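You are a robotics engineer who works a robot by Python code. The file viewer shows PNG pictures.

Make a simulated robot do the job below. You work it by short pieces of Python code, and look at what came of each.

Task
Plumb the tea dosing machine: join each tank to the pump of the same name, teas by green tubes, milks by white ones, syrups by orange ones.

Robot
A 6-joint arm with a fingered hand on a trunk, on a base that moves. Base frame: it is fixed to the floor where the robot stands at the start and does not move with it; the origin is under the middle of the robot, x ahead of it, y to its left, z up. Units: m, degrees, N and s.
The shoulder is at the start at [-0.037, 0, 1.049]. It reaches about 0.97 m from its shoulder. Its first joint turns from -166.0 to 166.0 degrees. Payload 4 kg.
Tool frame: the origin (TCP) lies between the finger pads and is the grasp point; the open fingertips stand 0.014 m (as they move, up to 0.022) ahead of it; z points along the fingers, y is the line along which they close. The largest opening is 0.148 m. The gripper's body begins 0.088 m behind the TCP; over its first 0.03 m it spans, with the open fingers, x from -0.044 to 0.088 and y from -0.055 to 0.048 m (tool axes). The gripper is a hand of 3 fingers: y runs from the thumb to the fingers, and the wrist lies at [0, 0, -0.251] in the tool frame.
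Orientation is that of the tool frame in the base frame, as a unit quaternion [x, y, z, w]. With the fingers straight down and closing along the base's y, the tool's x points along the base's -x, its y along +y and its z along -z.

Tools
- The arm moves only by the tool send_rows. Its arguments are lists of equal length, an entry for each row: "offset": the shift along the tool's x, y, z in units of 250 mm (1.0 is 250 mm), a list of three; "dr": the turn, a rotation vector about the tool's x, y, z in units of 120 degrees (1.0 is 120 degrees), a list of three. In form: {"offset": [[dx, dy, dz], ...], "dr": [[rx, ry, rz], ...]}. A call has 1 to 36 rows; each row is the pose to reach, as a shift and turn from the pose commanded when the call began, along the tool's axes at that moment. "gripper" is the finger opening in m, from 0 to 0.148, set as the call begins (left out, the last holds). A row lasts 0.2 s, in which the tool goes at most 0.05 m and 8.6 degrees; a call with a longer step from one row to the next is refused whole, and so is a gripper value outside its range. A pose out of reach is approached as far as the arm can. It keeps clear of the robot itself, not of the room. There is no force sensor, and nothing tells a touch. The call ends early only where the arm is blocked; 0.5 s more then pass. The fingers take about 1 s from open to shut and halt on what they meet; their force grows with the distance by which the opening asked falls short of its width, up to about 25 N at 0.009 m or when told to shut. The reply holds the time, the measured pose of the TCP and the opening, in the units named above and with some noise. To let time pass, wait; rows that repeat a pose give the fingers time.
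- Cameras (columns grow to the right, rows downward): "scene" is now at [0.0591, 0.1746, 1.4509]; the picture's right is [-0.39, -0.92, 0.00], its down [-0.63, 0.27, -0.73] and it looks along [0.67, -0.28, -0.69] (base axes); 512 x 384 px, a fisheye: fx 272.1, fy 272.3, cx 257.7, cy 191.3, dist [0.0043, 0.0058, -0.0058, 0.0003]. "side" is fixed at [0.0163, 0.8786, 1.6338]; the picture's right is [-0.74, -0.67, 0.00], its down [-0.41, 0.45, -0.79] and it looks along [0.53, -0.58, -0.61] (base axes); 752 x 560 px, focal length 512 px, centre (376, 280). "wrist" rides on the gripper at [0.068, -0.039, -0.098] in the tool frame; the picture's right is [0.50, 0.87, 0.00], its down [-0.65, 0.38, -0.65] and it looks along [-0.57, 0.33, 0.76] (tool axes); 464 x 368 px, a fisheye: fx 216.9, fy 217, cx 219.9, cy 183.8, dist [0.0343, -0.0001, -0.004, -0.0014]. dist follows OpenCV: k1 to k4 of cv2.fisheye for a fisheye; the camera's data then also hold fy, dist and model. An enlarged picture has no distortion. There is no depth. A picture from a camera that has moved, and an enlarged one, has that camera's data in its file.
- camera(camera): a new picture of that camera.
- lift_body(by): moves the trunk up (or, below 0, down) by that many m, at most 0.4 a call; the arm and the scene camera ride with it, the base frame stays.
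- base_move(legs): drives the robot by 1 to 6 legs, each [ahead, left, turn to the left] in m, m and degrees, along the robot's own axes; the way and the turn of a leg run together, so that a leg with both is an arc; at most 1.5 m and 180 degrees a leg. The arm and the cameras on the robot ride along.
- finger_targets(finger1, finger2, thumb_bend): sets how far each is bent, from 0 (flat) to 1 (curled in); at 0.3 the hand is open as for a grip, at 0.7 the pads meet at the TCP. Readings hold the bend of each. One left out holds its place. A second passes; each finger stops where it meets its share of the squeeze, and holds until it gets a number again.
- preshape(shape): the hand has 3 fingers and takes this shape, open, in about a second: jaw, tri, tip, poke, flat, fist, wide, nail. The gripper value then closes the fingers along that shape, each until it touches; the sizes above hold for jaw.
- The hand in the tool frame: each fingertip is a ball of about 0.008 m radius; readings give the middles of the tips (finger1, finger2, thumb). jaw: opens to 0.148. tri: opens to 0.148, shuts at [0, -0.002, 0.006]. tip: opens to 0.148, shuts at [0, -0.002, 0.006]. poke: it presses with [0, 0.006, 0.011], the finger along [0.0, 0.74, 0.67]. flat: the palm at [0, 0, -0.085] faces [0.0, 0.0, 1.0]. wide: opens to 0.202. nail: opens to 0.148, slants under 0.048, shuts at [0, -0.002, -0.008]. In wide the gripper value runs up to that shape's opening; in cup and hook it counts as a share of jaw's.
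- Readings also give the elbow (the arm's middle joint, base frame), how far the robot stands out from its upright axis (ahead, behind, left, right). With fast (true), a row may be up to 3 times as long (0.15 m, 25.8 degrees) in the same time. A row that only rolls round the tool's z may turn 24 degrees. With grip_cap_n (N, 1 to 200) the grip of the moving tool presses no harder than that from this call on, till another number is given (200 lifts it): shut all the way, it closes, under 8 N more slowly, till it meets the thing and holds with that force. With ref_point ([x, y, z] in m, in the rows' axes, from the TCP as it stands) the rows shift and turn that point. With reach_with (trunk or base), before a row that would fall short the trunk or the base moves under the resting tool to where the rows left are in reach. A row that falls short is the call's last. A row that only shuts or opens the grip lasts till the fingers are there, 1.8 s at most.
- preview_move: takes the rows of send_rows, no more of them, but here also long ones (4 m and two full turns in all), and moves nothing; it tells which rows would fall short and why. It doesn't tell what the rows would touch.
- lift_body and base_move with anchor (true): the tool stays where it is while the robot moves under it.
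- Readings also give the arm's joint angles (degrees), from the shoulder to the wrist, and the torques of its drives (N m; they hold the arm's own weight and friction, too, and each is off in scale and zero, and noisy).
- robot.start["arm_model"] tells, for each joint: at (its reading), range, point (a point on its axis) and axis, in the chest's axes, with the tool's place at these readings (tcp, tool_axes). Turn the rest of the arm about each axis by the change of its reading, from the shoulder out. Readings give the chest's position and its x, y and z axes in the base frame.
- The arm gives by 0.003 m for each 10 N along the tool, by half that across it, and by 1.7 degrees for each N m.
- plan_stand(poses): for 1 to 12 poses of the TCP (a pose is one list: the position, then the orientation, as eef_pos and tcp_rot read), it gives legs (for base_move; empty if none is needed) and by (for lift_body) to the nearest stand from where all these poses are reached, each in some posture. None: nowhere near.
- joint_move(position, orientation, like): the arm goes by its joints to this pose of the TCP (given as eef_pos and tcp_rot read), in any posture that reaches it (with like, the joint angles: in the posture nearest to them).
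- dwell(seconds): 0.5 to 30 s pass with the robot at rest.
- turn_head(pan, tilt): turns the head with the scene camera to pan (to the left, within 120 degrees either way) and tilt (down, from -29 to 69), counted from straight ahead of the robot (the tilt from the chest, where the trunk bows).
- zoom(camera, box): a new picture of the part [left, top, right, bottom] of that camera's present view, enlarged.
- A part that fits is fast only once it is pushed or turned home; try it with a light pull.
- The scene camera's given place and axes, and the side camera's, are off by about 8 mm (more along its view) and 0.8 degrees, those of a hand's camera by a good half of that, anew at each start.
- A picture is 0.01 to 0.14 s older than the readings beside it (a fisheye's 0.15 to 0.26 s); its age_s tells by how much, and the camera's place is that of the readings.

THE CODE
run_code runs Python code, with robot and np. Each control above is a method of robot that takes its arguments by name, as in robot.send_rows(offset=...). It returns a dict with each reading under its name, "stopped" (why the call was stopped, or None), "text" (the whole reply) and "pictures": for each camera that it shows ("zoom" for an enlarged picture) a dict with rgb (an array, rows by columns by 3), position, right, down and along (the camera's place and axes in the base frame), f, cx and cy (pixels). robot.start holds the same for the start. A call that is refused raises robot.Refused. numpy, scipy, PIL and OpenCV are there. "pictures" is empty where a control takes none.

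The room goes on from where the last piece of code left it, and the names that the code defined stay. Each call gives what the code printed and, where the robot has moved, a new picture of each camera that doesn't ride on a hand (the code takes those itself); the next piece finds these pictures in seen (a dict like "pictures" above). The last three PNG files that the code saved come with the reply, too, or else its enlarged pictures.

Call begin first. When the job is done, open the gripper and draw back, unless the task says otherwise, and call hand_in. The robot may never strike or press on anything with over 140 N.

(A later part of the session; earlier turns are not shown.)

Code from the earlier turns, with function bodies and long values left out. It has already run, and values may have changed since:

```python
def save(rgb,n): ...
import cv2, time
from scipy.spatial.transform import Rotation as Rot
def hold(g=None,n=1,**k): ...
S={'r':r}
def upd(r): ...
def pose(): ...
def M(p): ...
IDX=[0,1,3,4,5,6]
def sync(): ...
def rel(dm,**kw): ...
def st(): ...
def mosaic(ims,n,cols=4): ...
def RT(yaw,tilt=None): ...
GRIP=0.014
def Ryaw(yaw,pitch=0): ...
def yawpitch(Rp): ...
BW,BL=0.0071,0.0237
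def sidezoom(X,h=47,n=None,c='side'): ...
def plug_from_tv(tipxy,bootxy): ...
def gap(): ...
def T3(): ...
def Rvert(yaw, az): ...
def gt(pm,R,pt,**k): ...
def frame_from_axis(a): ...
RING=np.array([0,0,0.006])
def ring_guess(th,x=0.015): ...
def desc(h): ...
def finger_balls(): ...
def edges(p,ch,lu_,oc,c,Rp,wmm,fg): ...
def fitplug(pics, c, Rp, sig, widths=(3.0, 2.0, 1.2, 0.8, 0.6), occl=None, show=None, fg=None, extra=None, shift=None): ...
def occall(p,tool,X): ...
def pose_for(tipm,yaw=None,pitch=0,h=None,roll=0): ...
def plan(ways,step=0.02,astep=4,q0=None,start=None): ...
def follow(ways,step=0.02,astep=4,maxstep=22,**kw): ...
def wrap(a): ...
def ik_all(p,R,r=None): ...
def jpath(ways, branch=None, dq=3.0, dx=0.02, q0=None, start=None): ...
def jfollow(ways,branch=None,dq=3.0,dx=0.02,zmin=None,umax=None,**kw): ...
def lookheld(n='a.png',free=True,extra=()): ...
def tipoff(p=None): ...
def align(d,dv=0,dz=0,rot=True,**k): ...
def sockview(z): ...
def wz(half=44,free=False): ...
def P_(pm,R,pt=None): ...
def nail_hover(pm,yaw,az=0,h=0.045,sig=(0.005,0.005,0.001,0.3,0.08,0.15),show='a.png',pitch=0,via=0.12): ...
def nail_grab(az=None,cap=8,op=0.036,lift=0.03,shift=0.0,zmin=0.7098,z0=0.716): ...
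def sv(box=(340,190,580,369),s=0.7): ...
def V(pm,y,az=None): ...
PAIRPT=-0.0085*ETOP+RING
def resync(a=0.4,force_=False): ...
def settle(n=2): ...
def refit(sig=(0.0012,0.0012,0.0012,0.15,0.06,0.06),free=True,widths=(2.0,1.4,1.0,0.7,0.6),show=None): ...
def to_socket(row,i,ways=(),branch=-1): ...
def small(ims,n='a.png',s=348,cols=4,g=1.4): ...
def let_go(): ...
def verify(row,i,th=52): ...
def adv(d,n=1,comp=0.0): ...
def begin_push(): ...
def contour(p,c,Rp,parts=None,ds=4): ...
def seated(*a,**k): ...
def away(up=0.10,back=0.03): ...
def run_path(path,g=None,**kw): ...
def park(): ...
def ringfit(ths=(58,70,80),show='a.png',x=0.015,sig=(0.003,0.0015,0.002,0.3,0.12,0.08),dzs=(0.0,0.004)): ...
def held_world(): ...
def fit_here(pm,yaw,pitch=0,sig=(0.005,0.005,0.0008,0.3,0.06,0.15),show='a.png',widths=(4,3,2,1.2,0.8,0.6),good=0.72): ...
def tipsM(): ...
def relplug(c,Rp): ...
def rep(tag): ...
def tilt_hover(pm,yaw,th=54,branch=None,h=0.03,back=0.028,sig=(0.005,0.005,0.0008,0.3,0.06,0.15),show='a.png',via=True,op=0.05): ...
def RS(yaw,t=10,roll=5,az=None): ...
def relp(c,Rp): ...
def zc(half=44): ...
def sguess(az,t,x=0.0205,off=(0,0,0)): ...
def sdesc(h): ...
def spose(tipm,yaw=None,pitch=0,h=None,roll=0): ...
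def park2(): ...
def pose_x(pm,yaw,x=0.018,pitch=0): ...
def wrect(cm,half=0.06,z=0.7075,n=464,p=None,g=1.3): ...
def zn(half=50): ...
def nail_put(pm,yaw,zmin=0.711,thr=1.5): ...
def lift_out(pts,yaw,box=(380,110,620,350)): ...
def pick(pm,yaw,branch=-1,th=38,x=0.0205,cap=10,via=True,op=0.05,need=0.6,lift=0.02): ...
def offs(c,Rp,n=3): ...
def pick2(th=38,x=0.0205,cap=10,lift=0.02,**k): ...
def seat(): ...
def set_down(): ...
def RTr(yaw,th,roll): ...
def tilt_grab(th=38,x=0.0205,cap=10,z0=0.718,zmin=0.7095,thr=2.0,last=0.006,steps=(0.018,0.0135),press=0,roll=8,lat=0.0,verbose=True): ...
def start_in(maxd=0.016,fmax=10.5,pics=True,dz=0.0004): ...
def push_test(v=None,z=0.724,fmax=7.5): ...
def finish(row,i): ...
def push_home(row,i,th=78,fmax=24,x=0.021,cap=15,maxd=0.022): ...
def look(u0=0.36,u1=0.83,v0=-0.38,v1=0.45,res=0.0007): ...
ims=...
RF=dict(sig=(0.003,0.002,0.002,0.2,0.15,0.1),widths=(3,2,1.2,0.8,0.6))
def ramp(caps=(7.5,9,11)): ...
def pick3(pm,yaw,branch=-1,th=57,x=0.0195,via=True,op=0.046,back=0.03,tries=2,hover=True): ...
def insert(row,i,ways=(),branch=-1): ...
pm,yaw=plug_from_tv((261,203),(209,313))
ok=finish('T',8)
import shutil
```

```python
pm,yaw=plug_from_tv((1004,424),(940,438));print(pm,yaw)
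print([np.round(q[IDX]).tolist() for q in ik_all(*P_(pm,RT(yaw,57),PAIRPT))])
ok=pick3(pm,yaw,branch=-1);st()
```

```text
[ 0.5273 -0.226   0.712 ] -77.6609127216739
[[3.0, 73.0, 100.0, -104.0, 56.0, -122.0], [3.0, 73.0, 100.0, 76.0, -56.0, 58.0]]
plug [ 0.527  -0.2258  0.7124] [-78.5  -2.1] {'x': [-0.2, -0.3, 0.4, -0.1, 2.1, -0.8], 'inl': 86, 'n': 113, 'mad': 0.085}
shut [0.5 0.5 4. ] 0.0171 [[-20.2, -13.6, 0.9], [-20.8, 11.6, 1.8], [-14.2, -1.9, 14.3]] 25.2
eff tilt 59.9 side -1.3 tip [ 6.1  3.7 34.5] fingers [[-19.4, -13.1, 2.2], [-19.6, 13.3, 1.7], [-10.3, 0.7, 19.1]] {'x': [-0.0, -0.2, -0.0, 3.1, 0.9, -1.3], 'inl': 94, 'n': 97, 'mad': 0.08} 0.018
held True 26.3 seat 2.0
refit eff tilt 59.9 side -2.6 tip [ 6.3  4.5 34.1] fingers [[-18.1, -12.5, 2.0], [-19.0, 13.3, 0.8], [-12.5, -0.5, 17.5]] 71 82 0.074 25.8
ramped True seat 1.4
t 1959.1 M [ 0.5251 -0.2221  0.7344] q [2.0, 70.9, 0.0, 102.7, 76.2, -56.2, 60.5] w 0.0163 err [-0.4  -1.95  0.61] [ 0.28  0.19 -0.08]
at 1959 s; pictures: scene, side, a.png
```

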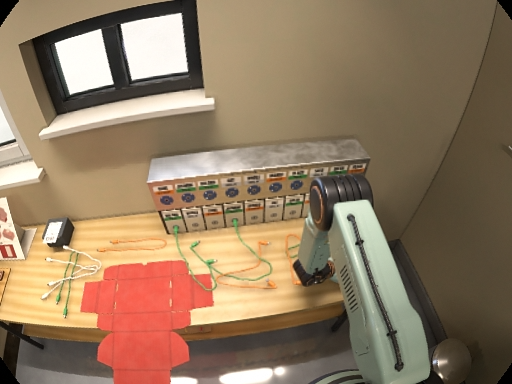

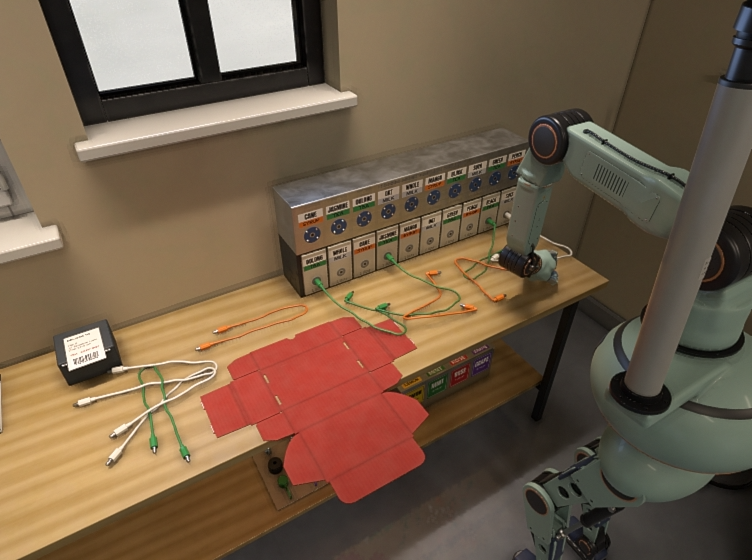

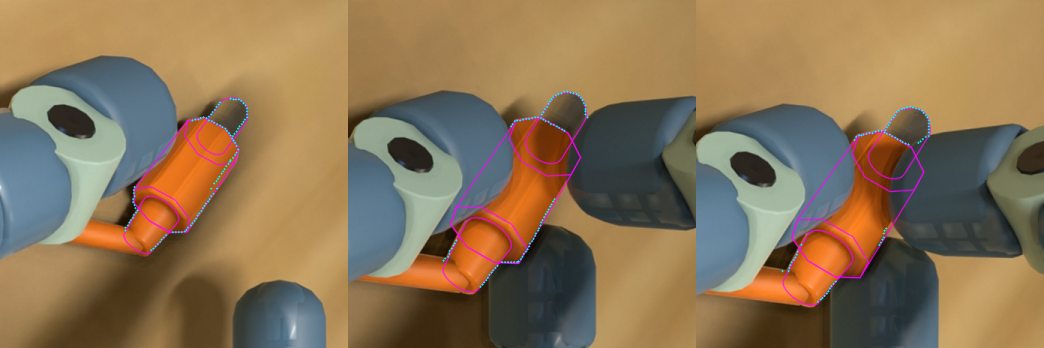

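```python
rel((0,0,0.02),step=0.006)
ok=insert('T',7,[pose_x((0.58,-0.28,0.775),-60),pose_x((0.68,-0.26,0.79),-25),pose_x((0.725,-0.17,0.775),0)]);print(ok)
```

```text
t 1968.1 M [ 0.7459 -0.1447  0.7624] q [17.4, 71.4, 0.0, 89.7, -25.0, -47.6, 68.7] w 0.0162 err [-0.59 -0.54 -0.35] [ 0.14 -0.15  0.08]
refit eff tilt 61.0 side -1.4 tip [ 6.   3.7 34.9] fingers [[-18.9, -12.9, 1.2], [-19.1, 13.4, 1.2], [-13.2, -0.5, 17.9]] 91 101 0.078 26.3
sockets ['T7'] off [0.2 0.3 0.1] res 0.0
refit eff tilt 60.5 side -1.2 tip [ 6.   3.8 35.1] fingers [[-19.2, -12.7, 1.5], [-19.4, 13.6, 1.5], [-13.3, -0.3, 18.2]] 94 103 0.061 26.3
sockets ['T7'] off [0.5 0.9 0. ] res 0.1
tipoff [-11.2  -0.9   0.3]
[(2, 2.5, 0.7, 0.2, -0.4), (4, 3.1, 0.8, 0.3, -0.6), (6, 5.6, 0.5, 0.2, -0.5), (8, 7.9, -0.4, 0.5, -1.2), (10, 9.4, -3.1, 0.3, 0.2), (12, 11.3, -2.9, 0.1, 0.6), (14, 13.4, -5.9, 0.6, 1.1), (16, 12.9, -6.8, 1.2, 0.4), (18, 14.6, -8.2, 0.7, 0.7)] [[-7.6, -11.7, 3.6], [-7.1, 11.6, 5.2], [5.1, -0.3, 0.1]] 23.3
True
at 1979 s; pictures: scene, side, a.png
```

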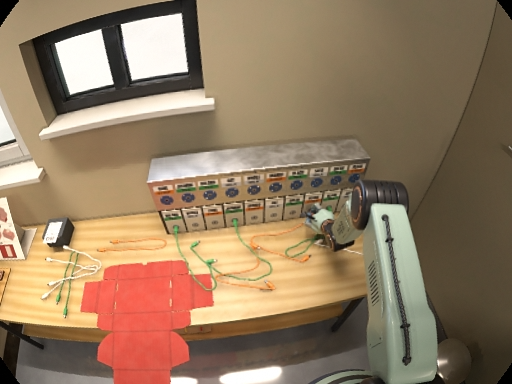

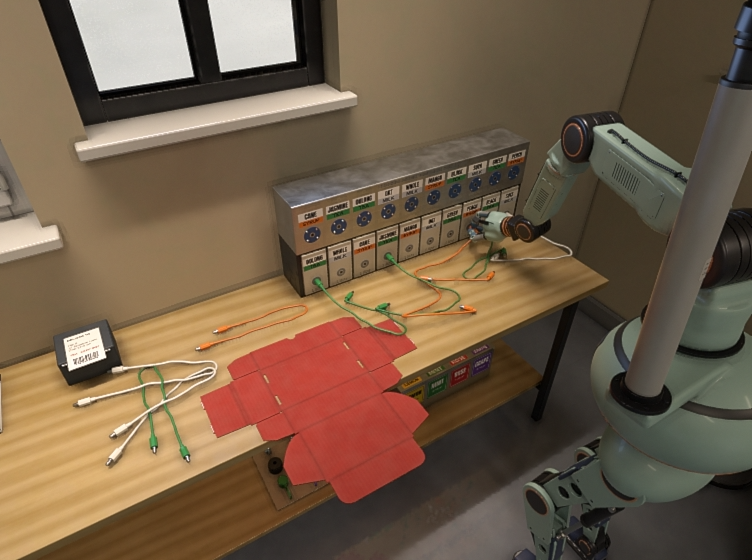

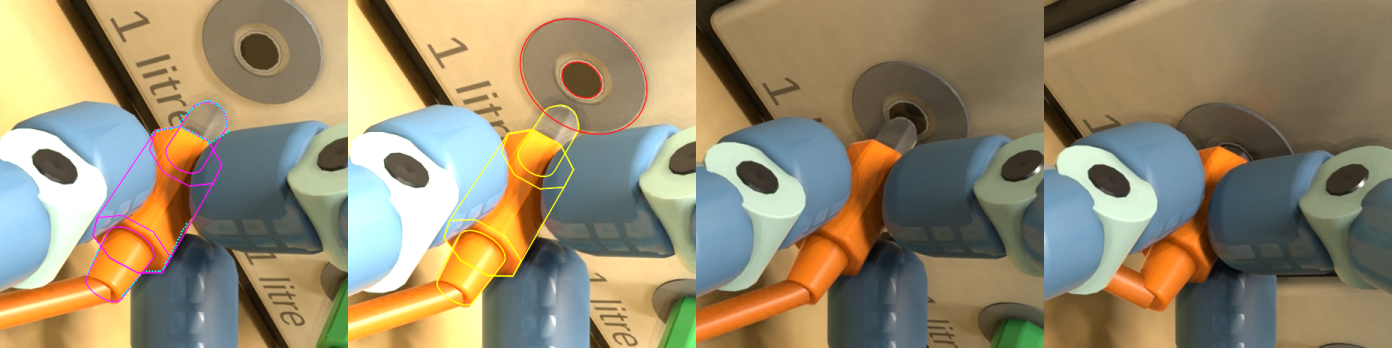

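```python
def fin_look(row,i,**k):
    ok=finish(row,i);print('HOME' if ok else 'NOT HOME',row,i);shutil.copy('a.png','b.png')
    if ok: away(0.10,0.07);look(**k)
    return ok
fin_look('T',7)
```

```text
body front to face 3.1 mm v,z [-0.  0.] [0.5 0. ] {'x': [-2.1, -0.2, 0.0, 2.2, -0.0, 0.8], 'inl': 115, 'n': 125, 'mad': 0.085}
[ 1.7 -1.4  1.9] [[-7.8, -11.7, 6.1], [-5.4, 9.8, 5.9], [12.2, 0.0, 6.6]]
click True [(0, 0.2, 1.5, 0.2, 0.9), (2, 0.4, -1.7, -1.5, 0.7), (4, 0.6, -4.6, -0.1, 0.8), (6, 2.1, -11.4, 0.1, 2.4), (8, 3.6, -12.9, 0.1, 1.8), (10, 7.2, -11.0, 0.0, 1.1), (12, 7.1, -11.5, -0.1, 0.9), (14, 7.4, -14.8, 1.6, 1.6), (16, 7.6, -18.5, 1.7, 1.1)] [[-7.8, -9.8, 5.8], [-5.4, 9.8, 5.9], [11.4, 0.9, 6.9]]
body front to face -1.1 mm v,z [-0.7  0.3] [ 0.2 -0.6] {'x': [4.1, -0.8, 0.4, 2.7, 0.6, 0.4], 'inl': 112, 'n': 111, 'mad': 0.079}
HOME T 7
at 2010 s; pictures: scene, side, b.png, a.png
```

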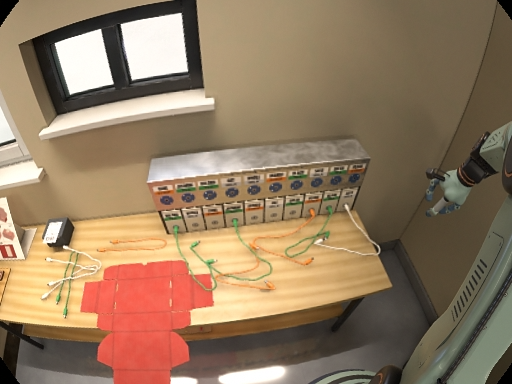

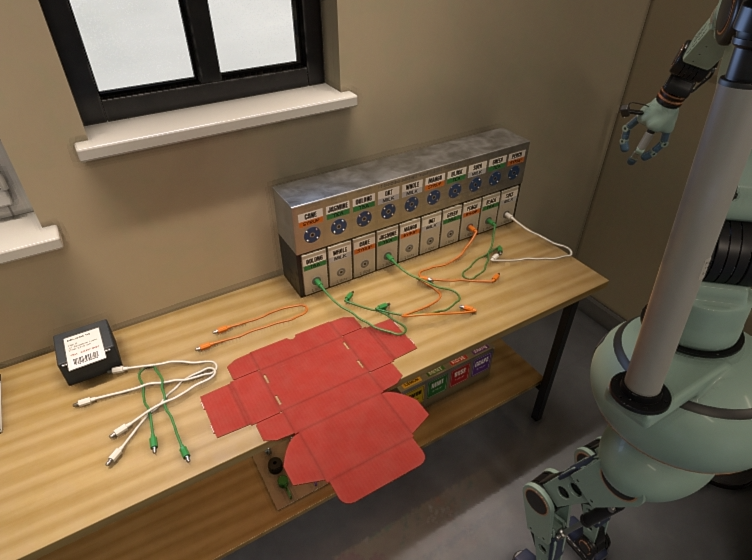

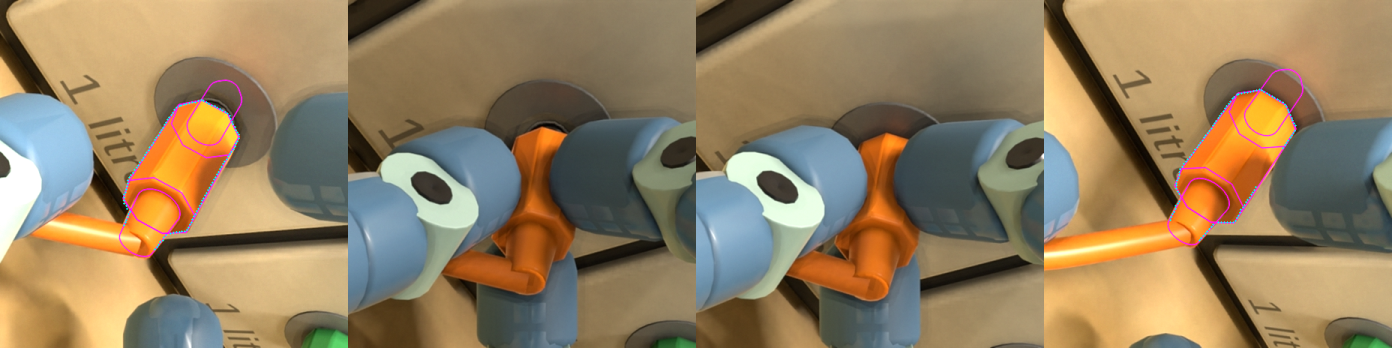

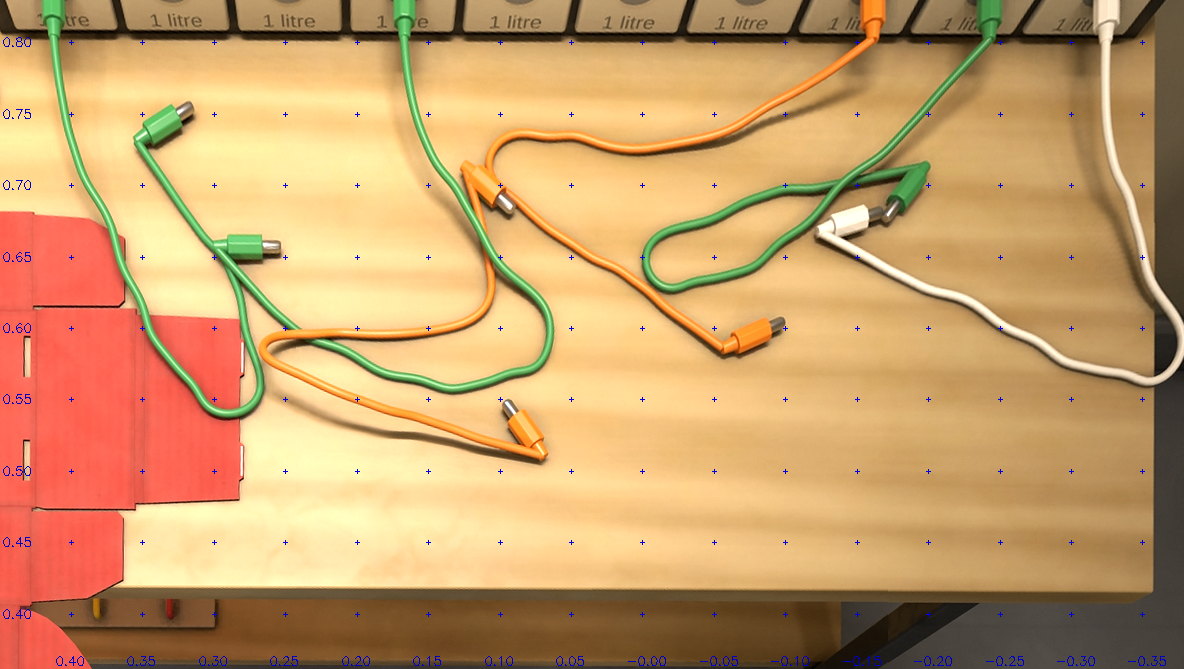

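```python
pm,yaw=plug_from_tv((883,211),(818,233));print(pm,yaw)
nail_hover(pm,yaw,az=0);st()
```

```text
[ 0.6732 -0.1411  0.712 ] -71.30101719581891
plug [ 0.6732 -0.1422  0.7129] [-71.8   3.7] {'x': [-1.0, -0.3, 0.7, 6.4, -3.8, -0.3], 'inl': 121, 'n': 160, 'mad': 0.107}
t 2019.3 M [ 0.6708 -0.1422  0.7488] q [12.8, 68.3, 0.0, 65.4, 1.6, 41.4, 147.2] w 0.0479 err [1.4  0.12 0.  ] [-0.05 -0.1  -0.05]
at 2019 s; pictures: scene, side, a.png
```

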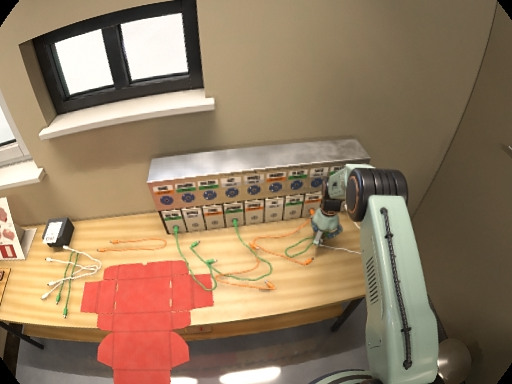

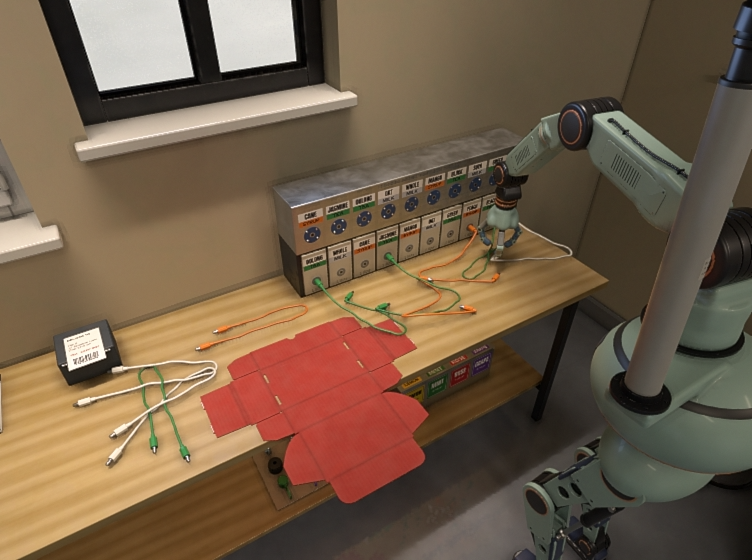

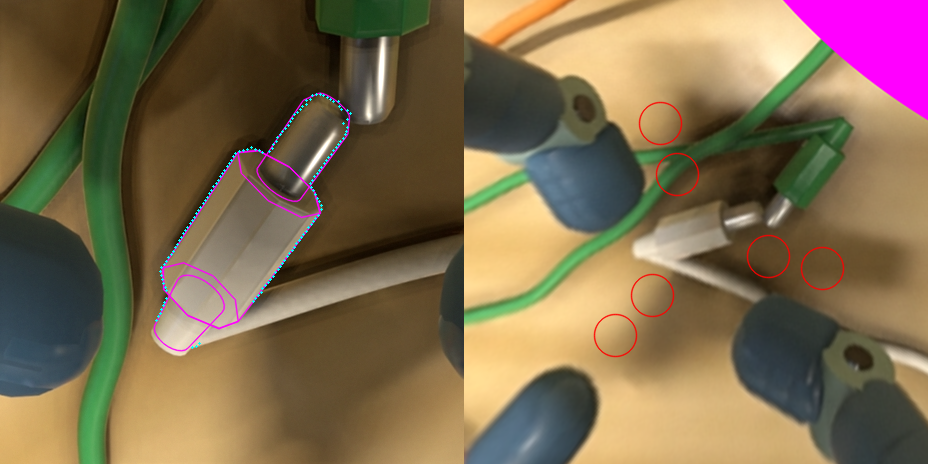

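```python
c,Rp=S['tp'];c=c-0.005*Ryaw(yawpitch(Rp)[0])[:,1];c[2]=0.712;S['tp']=(c,Rp)
w=nail_grab(cap=7,op=0.026,lift=0.015);ims=list(S['ims'])
if w>0.008:
    jfollow([V((0.60,-0.16,0.745),-35),V((0.52,-0.135,0.745),15)],1,dq=2,dx=0.012);ims.append(nail_put((0.515,-0.13),15))
small(ims,s=464,g=1.1)
```

```text
[(0.72, 0.4), (0.716, 2.5)] width 0.0173 0.0171 [[-7.3, -12.8, -7.5], [-9.6, 15.8, -6.8], [16.7, -1.0, -7.6]]
put at 0.7190000000000001
at 2044 s; pictures: scene, side, a.png
```

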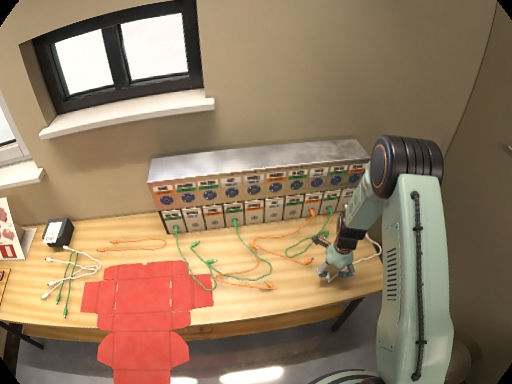

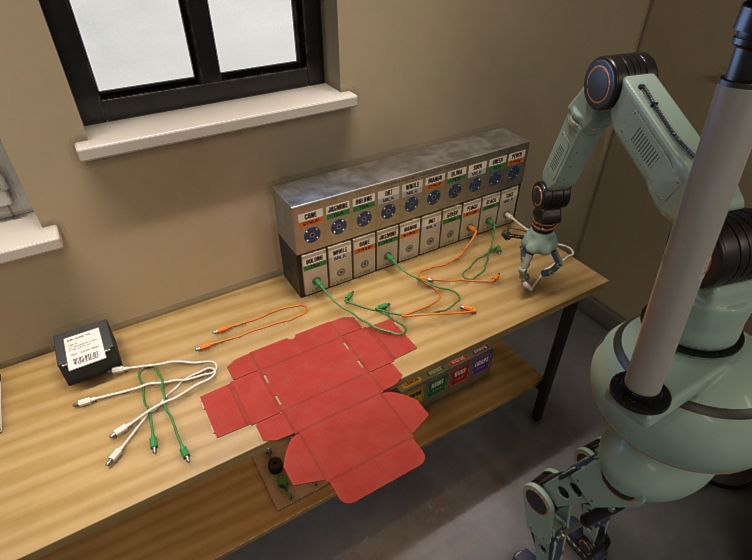

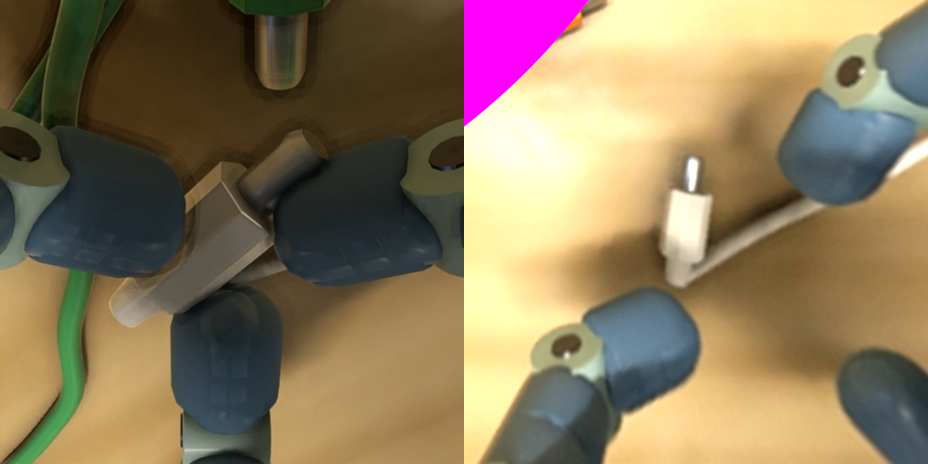

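```python
def swing(pm,yaw,dyaw,L=0.038,hy=None):
    # push the plug round its boot end with the shut fingertips
    pm=np.array(pm,float);d=M(Ryaw(yaw)[:,0]);b=pm-d*(BL+0.010-GRIP);s=np.sign(dyaw)
    if S['r']['shape']!='jaw': upd(robot.preshape(shape='jaw'))
    upd(hold(0.001,n=3,grip_cap_n=8))
    def at(y,off,z):
        F=Ryaw(y);p=b+M(F[:,0])*L-s*off*M(F[:,1]);p[2]=z;return p
    R=S['cmd'][1] if hy is None else Rvert(hy,0)
    jfollow([P_(at(yaw,0.027,0.76),R,RING)],1,dq=3,dx=0.02);gt(at(yaw,0.027,0.722),R,RING,step=0.008);gt(at(yaw,0.027,0.7158),R,RING,step=0.003)
    n=int(abs(dyaw)/8)+1;run_path([P_(at(yaw,0.021,0.7158),R,RING)]+[P_(at(yaw+dyaw*k/n,0.0175,0.7158),R,RING) for k in range(n+1)]);upd(hold(n=1))
    gt(at(yaw+dyaw,0.026,0.72),R,RING,step=0.005);rel((0,0,0.04),step=0.015);q=b+M(Ryaw(yaw+dyaw)[:,0])*(BL+0.010-GRIP);gt([q[0],q[1],0.765],R,RING,step=0.015);upd(hold(0.06,n=3));return wrect(q,0.07,0.712)
pm,yaw=plug_from_tv((694-464,157),(677-464,287));print(pm,yaw)
save(swing(pm,yaw,80),'a.png')
```

```text
[ 0.5142 -0.1256  0.712 ] -7.450249068656186
at 2062 s; pictures: scene, side, a.png
```

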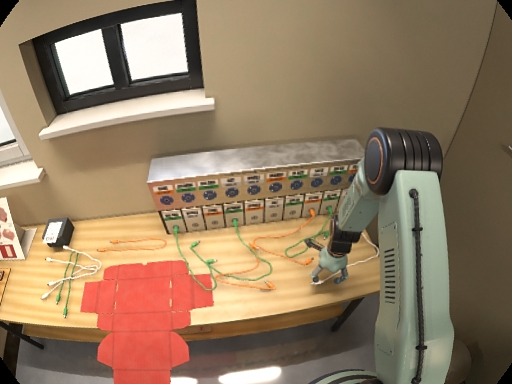

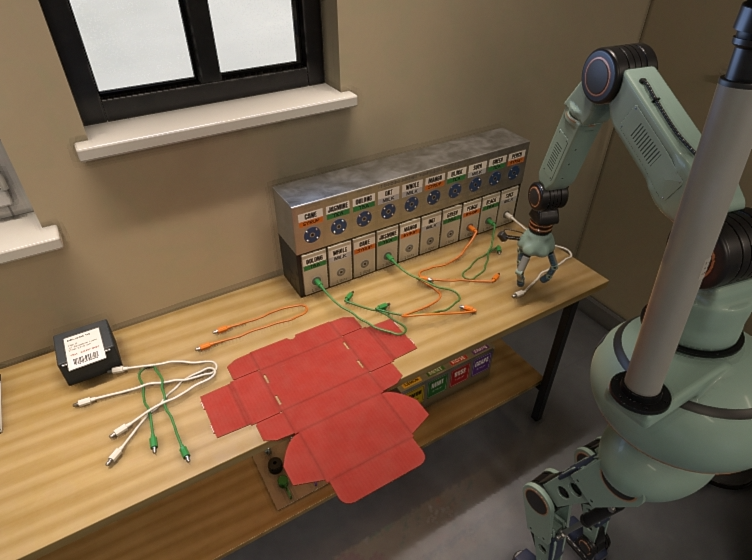

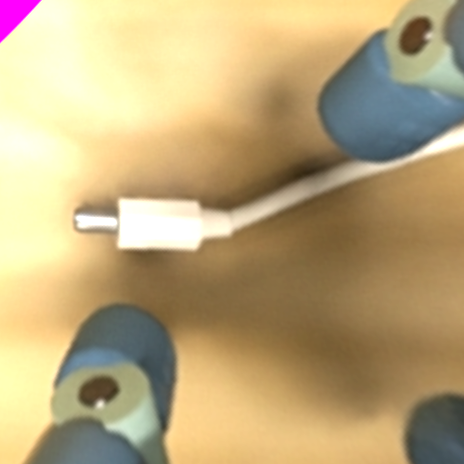

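```python
pm,yaw=plug_from_tv((74,219),(232,224));print(pm,yaw)
for pm_,yw,t in [(pm,yaw,57),((0.6,-0.13,0.82),45,60),((0.76,-0.143,0.904),0,60),((0.78,-0.143,0.904),0,78)]: print([np.round(q[IDX]).tolist() for q in ik_all(*P_(pm_,RT(yw,t),PAIRPT))])
rel((0,0,0.05),step=0.02);ok=pick3(pm,yaw,branch=-1);st()
```

```text
[ 0.5036 -0.0849  0.712 ] 88.1874473144844
[[32.0, 78.0, 78.0, 52.0, 70.0, -103.0], [32.0, 78.0, 78.0, -128.0, -70.0, 77.0]]
[[35.0, 62.0, 100.0, 92.0, 61.0, -103.0], [35.0, 62.0, 100.0, -88.0, -61.0, 77.0]]
[[16.0, 51.0, 101.0, 156.0, 38.0, -108.0], [16.0, 51.0, 101.0, -24.0, -38.0, 72.0]]
[[16.0, 60.0, 98.0, -18.0, -62.0, 67.0]]
plug [ 0.5024 -0.0848  0.7131] [86.4 -3.3] {'x': [0.0, 1.2, 1.1, -5.2, 3.4, -1.7], 'inl': 93, 'n': 107, 'mad': 0.115}
shut [-1.6 -0.2  5.1] 0.0158 [[-17.4, -12.3, 2.4], [-18.8, 15.3, 2.4], [-13.6, 1.0, 16.3]] 27.6
eff tilt 60.6 side -2.2 tip [ 6.8  4.3 36.4] fingers [[-20.4, -14.0, 1.8], [-21.7, 13.0, 0.4], [-13.9, -0.4, 17.7]] {'x': [1.6, 0.2, 0.7, -3.3, 1.7, -2.2], 'inl': 70, 'n': 101, 'mad': 0.099} 0.0158
held True 27.1 seat 1.1
refit eff tilt 60.2 side -1.2 tip [ 7.6  4.6 36.5] fingers [[-21.3, -13.1, 2.4], [-21.1, 12.8, 0.8], [-17.3, -0.1, 16.2]] 56 78 0.072 25.9
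ramped True seat 1.6
t 2092.5 M [ 0.5029 -0.0889  0.7334] q [33.2, 76.7, 0.0, 79.4, -127.7, -70.5, 78.9] w 0.0151 err [ 0.46  1.79 -1.09] [ 0.07 -0.03  0.18]
at 2093 s; pictures: scene, side, a.png
```

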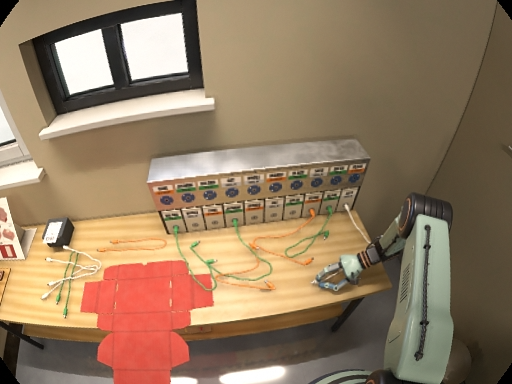

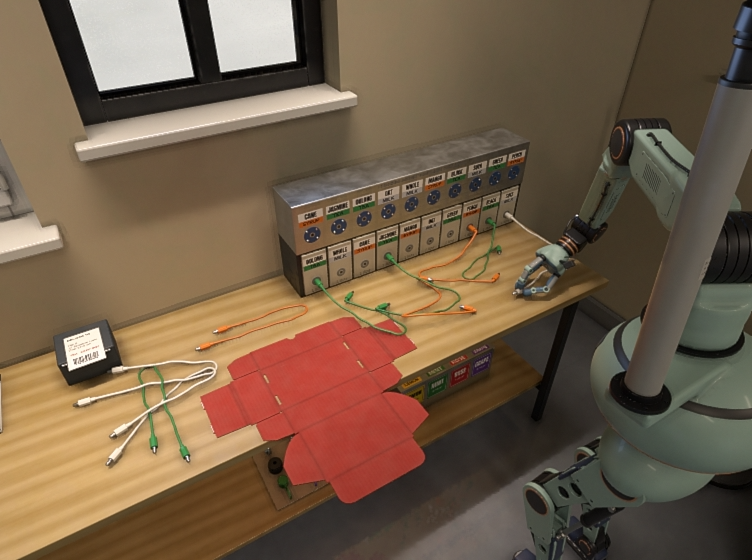

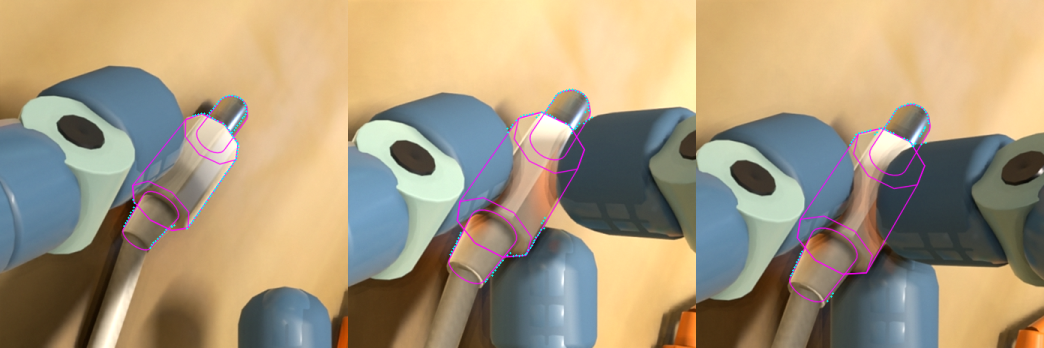

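```python
rel((0,0,0.02),step=0.006)
to_socket('P',7,[pose_x((0.56,-0.10,0.78),60),pose_x((0.65,-0.125,0.855),25),pose_x((0.71,-0.143,0.895),0)]);print(seat())
mosaic(S['ims']+[cv2.resize(S['p']['rgb'],(464,464))],'a.png')
```

```text
t 2100.8 M [ 0.7446 -0.1439  0.9137] q [17.0, 49.8, 0.0, 103.8, -25.4, -40.4, 72.3] w 0.0156 err [ 0.2  -0.27 -0.71] [ 0.11  0.02 -0.17]
refit eff tilt 60.0 side 1.3 tip [ 8.5  3.6 36.2] fingers [[-21.7, -12.9, 2.1], [-21.1, 12.7, 2.1], [-17.1, -0.1, 15.9]] 57 74 0.051 25.6
sockets ['P7', 'T6'] off [ 0.2 -0.8  0.2] res 0.3
refit eff tilt 60.1 side 1.3 tip [ 8.5  3.6 36.2] fingers [[-21.7, -12.9, 2.0], [-21.1, 12.7, 2.0], [-17.2, -0.1, 15.8]] 57 74 0.078 25.6
sockets ['P7'] off [ 0.1 -0.9  0.9] res 0.1
tipoff [-11.    0.3   0.4]
0.0020041549010469135
at 2102 s; pictures: scene, side, a.png
```

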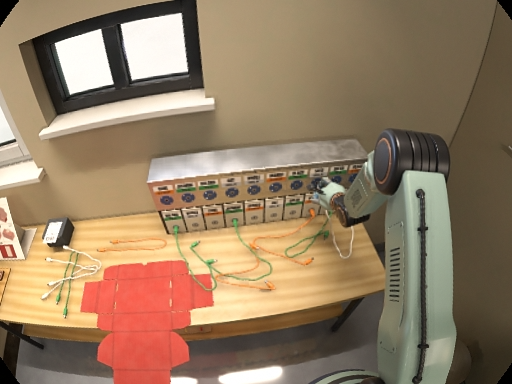

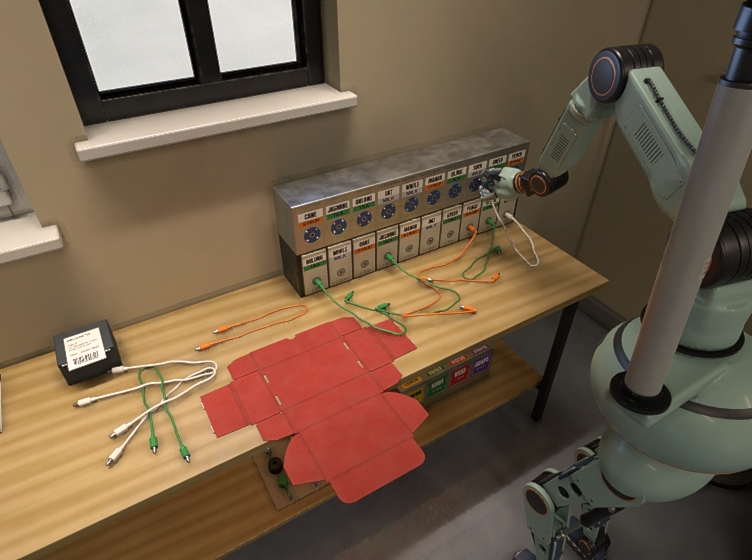

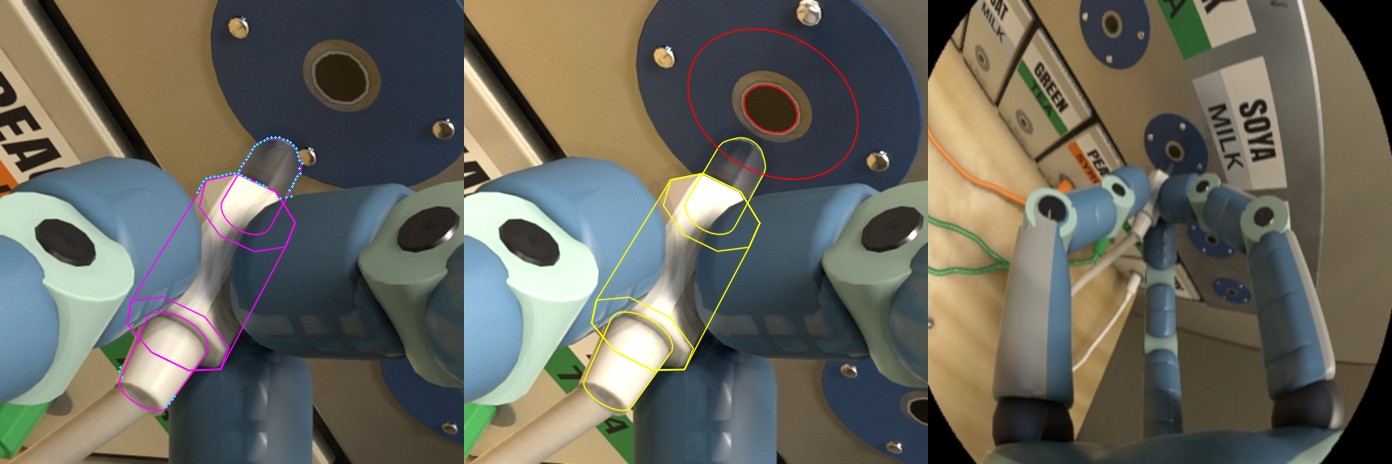

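```python
ims=start_in(maxd=0.018,pics=False);small(ims,'c.png')
if S['log'][-1][2]<-5 and gap()>20: fin_look('P',7)
```

```text
[(2, 1.5, 1.1, -0.2, -0.4), (4, 3.3, 0.7, -0.1, -0.4), (6, 5.9, 0.8, -0.1, -0.6), (8, 7.1, -1.3, 0.2, -0.3), (10, 9.6, -4.1, 1.1, 1.0), (12, 9.9, -3.5, 0.7, 0.8), (14, 12.1, -5.1, 1.1, 0.9), (16, 12.8, -7.1, 0.5, 1.3), (18, 13.4, -10.6, 0.4, 2.6)] [[-7.2, -12.6, 5.1], [-7.2, 13.5, 5.2], [3.7, 0.4, 1.3]] 26.1
body front to face 3.1 mm v,z [0.3 0.9] [2.6 0.7] {'x': [1.9, -0.4, 0.7, -6.1, -0.8, 2.8], 'inl': 107, 'n': 127, 'mad': 0.1}
[ 0.4 -0.2  1. ] [[-5.4, -10.8, 5.5], [-6.8, 10.6, 4.5], [13.0, 0.7, 4.8]]
click False [(0, 0.7, 1.2, -0.1, 0.9), (2, 1.0, -3.2, 0.5, 0.6), (4, 1.4, -7.1, 0.8, 0.4), (6, 1.4, -9.3, 0.5, 0.4), (8, 3.3, -12.5, 1.0, 0.3), (10, 6.9, -12.1, 1.1, 0.4), (12, 7.2, -14.2, 0.8, 0.4), (14, 7.5, -18.4, 1.1, 0.8), (16, 8.7, -22.5, 0.4, 1.6), (18, 8.9, -24.8, 2.0, 1.5)] [[-8.4, -10.1, 5.2], [-7.2, 11.1, 5.8], [11.3, 1.0, 3.7]]
body front to face -1.0 mm v,z [0.6 0.9] [ 0.1 -0.1] {'x': [2.0, 0.5, 1.0, -3.4, 0.1, 0.4], 'inl': 104, 'n': 116, 'mad': 0.075}
HOME P 7
at 2143 s; pictures: scene, side, c.png, b.png, a.png
```

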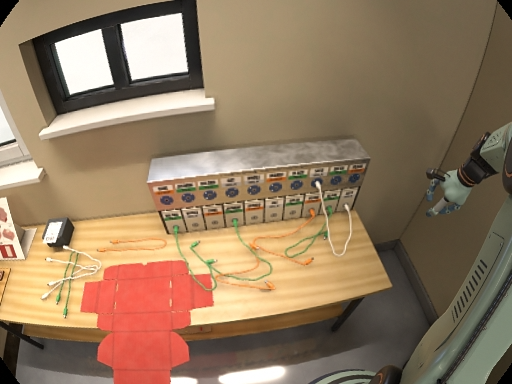

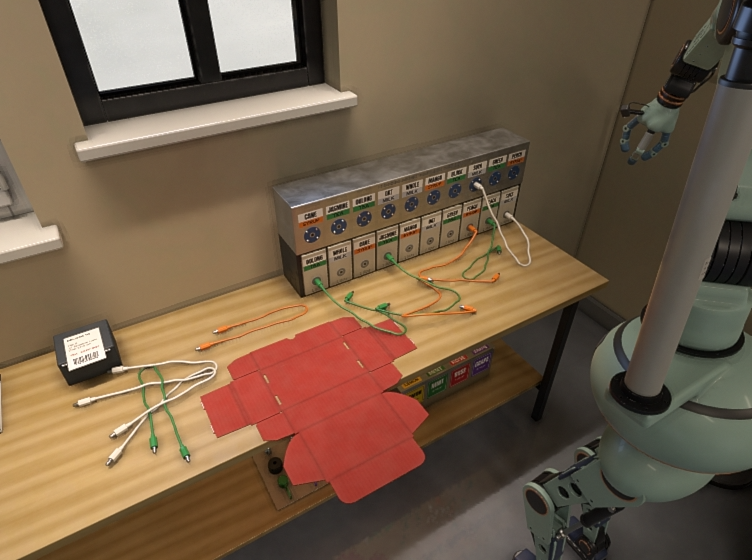

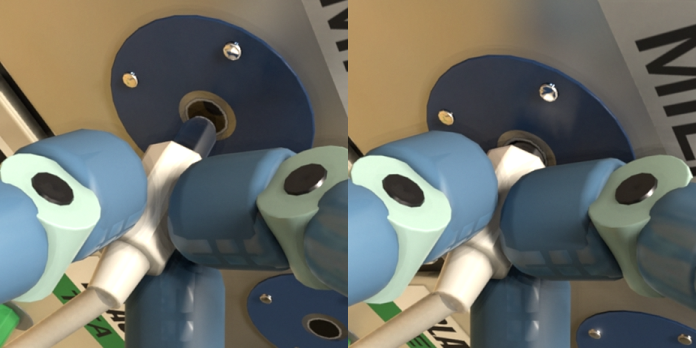

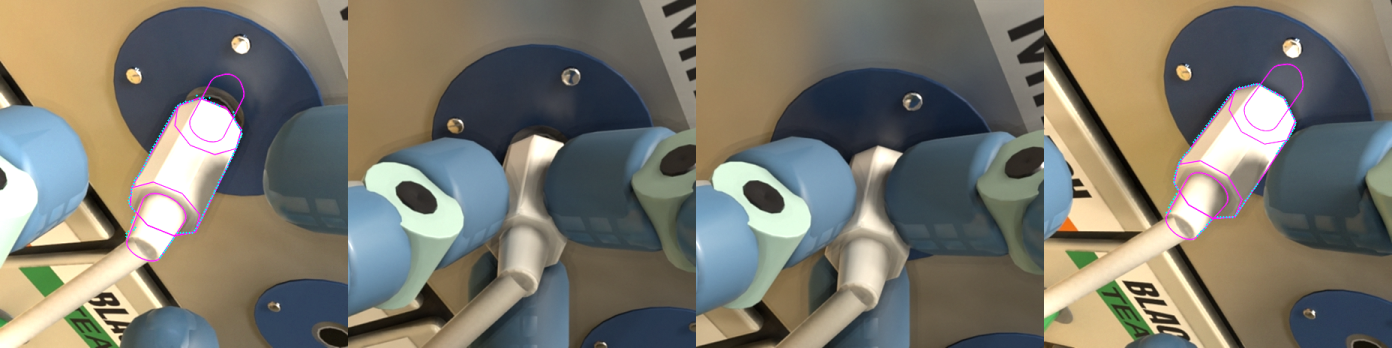

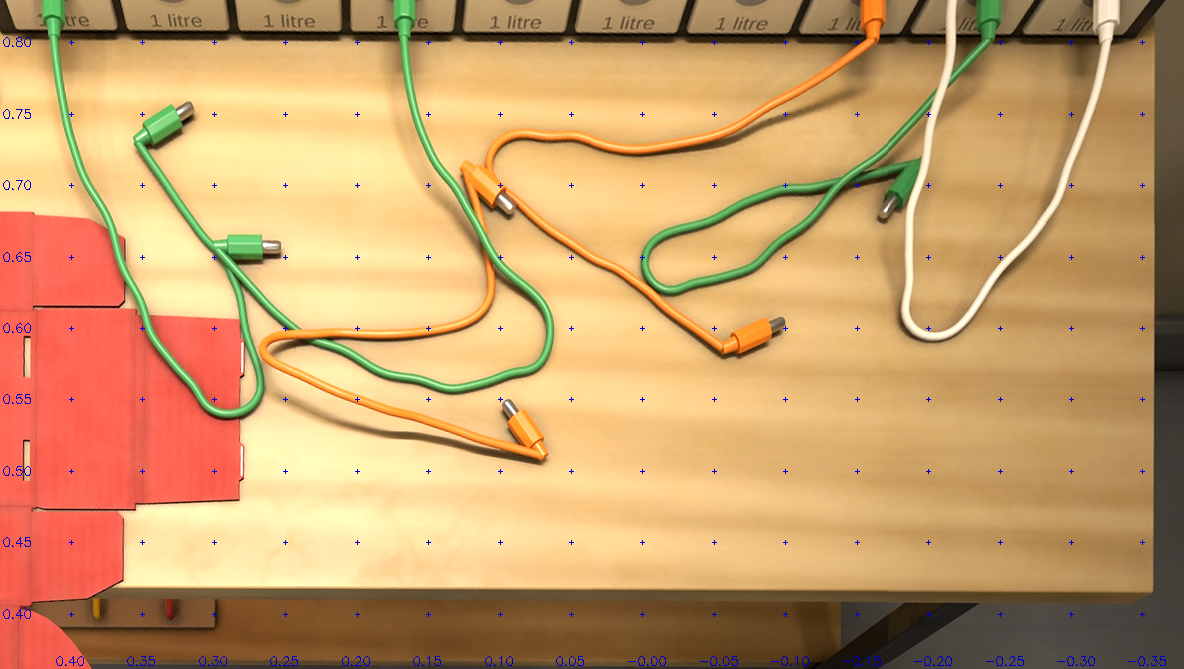

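```python
pm,yaw=plug_from_tv((882,219),(926,163));print(pm,yaw)
upd(hold(0.04,n=1));R=RT(yaw-180,55);d=M(Ryaw(yaw)[:,0])
jfollow([P_(pm+0.10*d+[0,0,0.10],R,PAIRPT),P_(pm+0.06*d+[0,0,0.03],R,PAIRPT),P_(pm+0.015*d+[0,0,0.026],R,PAIRPT)],-1,dq=3.5,dx=0.02,zmin=0.712);settle()
fit_here(pm,yaw,show=None);mosaic(S['ims']+[cv2.resize(S['p']['rgb'],(464,464)),sidezoom(pose()[0],45)['rgb'][48:512,144:608]],'a.png')
```

```text
[ 0.6998 -0.1856  0.712 ] 141.8427734126309
plug [ 0.7006 -0.1833  0.7117] [141.4   0.3] {'x': [0.8, -2.3, -0.3, 17.1, -0.3, -0.4], 'inl': 83, 'n': 105, 'mad': 0.082}
at 2152 s; pictures: scene, side, a.png
```

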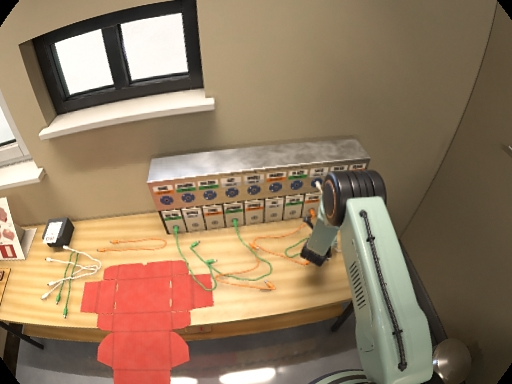

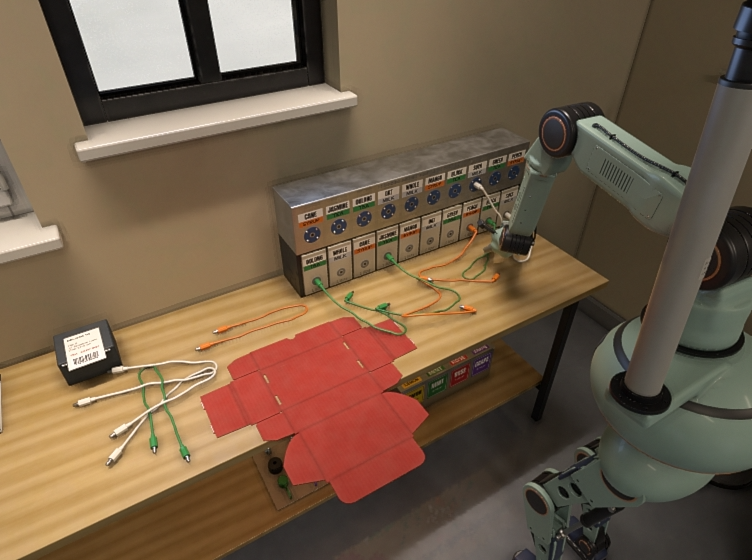

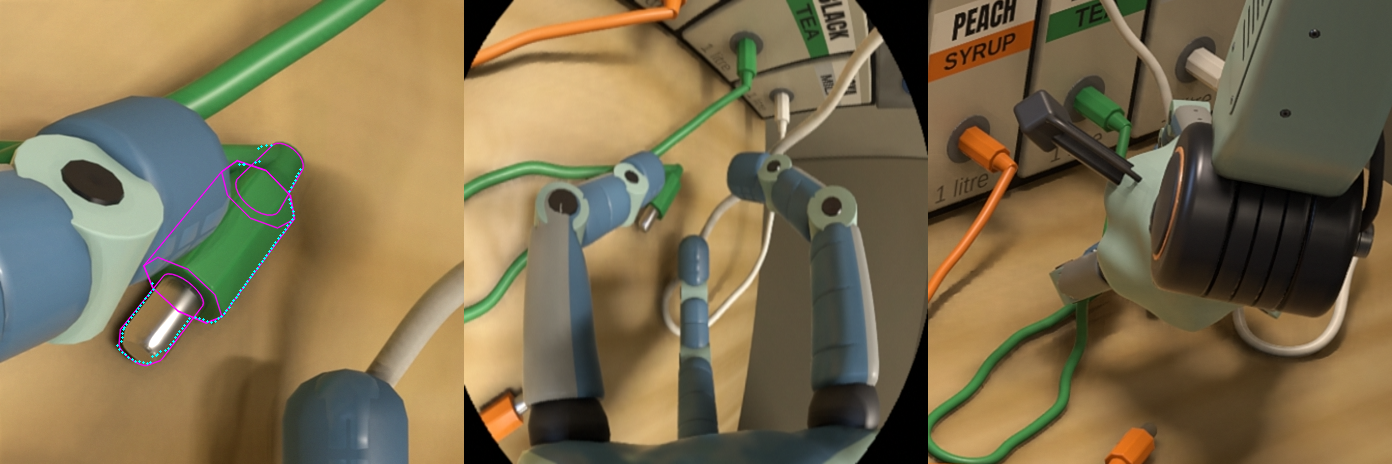

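```python
c,Rp=S['tp'];Rr=Rp@Rot.from_euler('z',180,degrees=True).as_matrix();S['tp']=(c-BL*Rp[:,0],Rr)
tilt_grab(th=52,x=0.016,cap=6,roll=2,steps=(0.018,),last=0.0,verbose=False);rel((0,0,0.004),step=0.002);upd(hold(n=2));print(gap());ims=[zn()['rgb']]
p,R=S['cmd'];rel((-0.07,0.02,0.0),step=0.01);print(gap());ims.append(zn()['rgb']);rel((-0.11,-0.01,0.0),step=0.012);print(gap());ims.append(zn()['rgb'])
rel((0,0,-0.003));upd(hold(0.022,n=2));upd(hold(0.034,n=2));rel((0,0,0.06),step=0.015);small(ims,'b.png');look()
```

```text
shut [-0.6  0.4  0.8] 0.0138 [[-16.0, -13.2, 6.6], [-17.8, 10.9, 4.8], [-11.6, -0.3, 15.8]] 24.2
24.2
24.2
24.2
at 2179 s; pictures: scene, side, b.png, a.png
```

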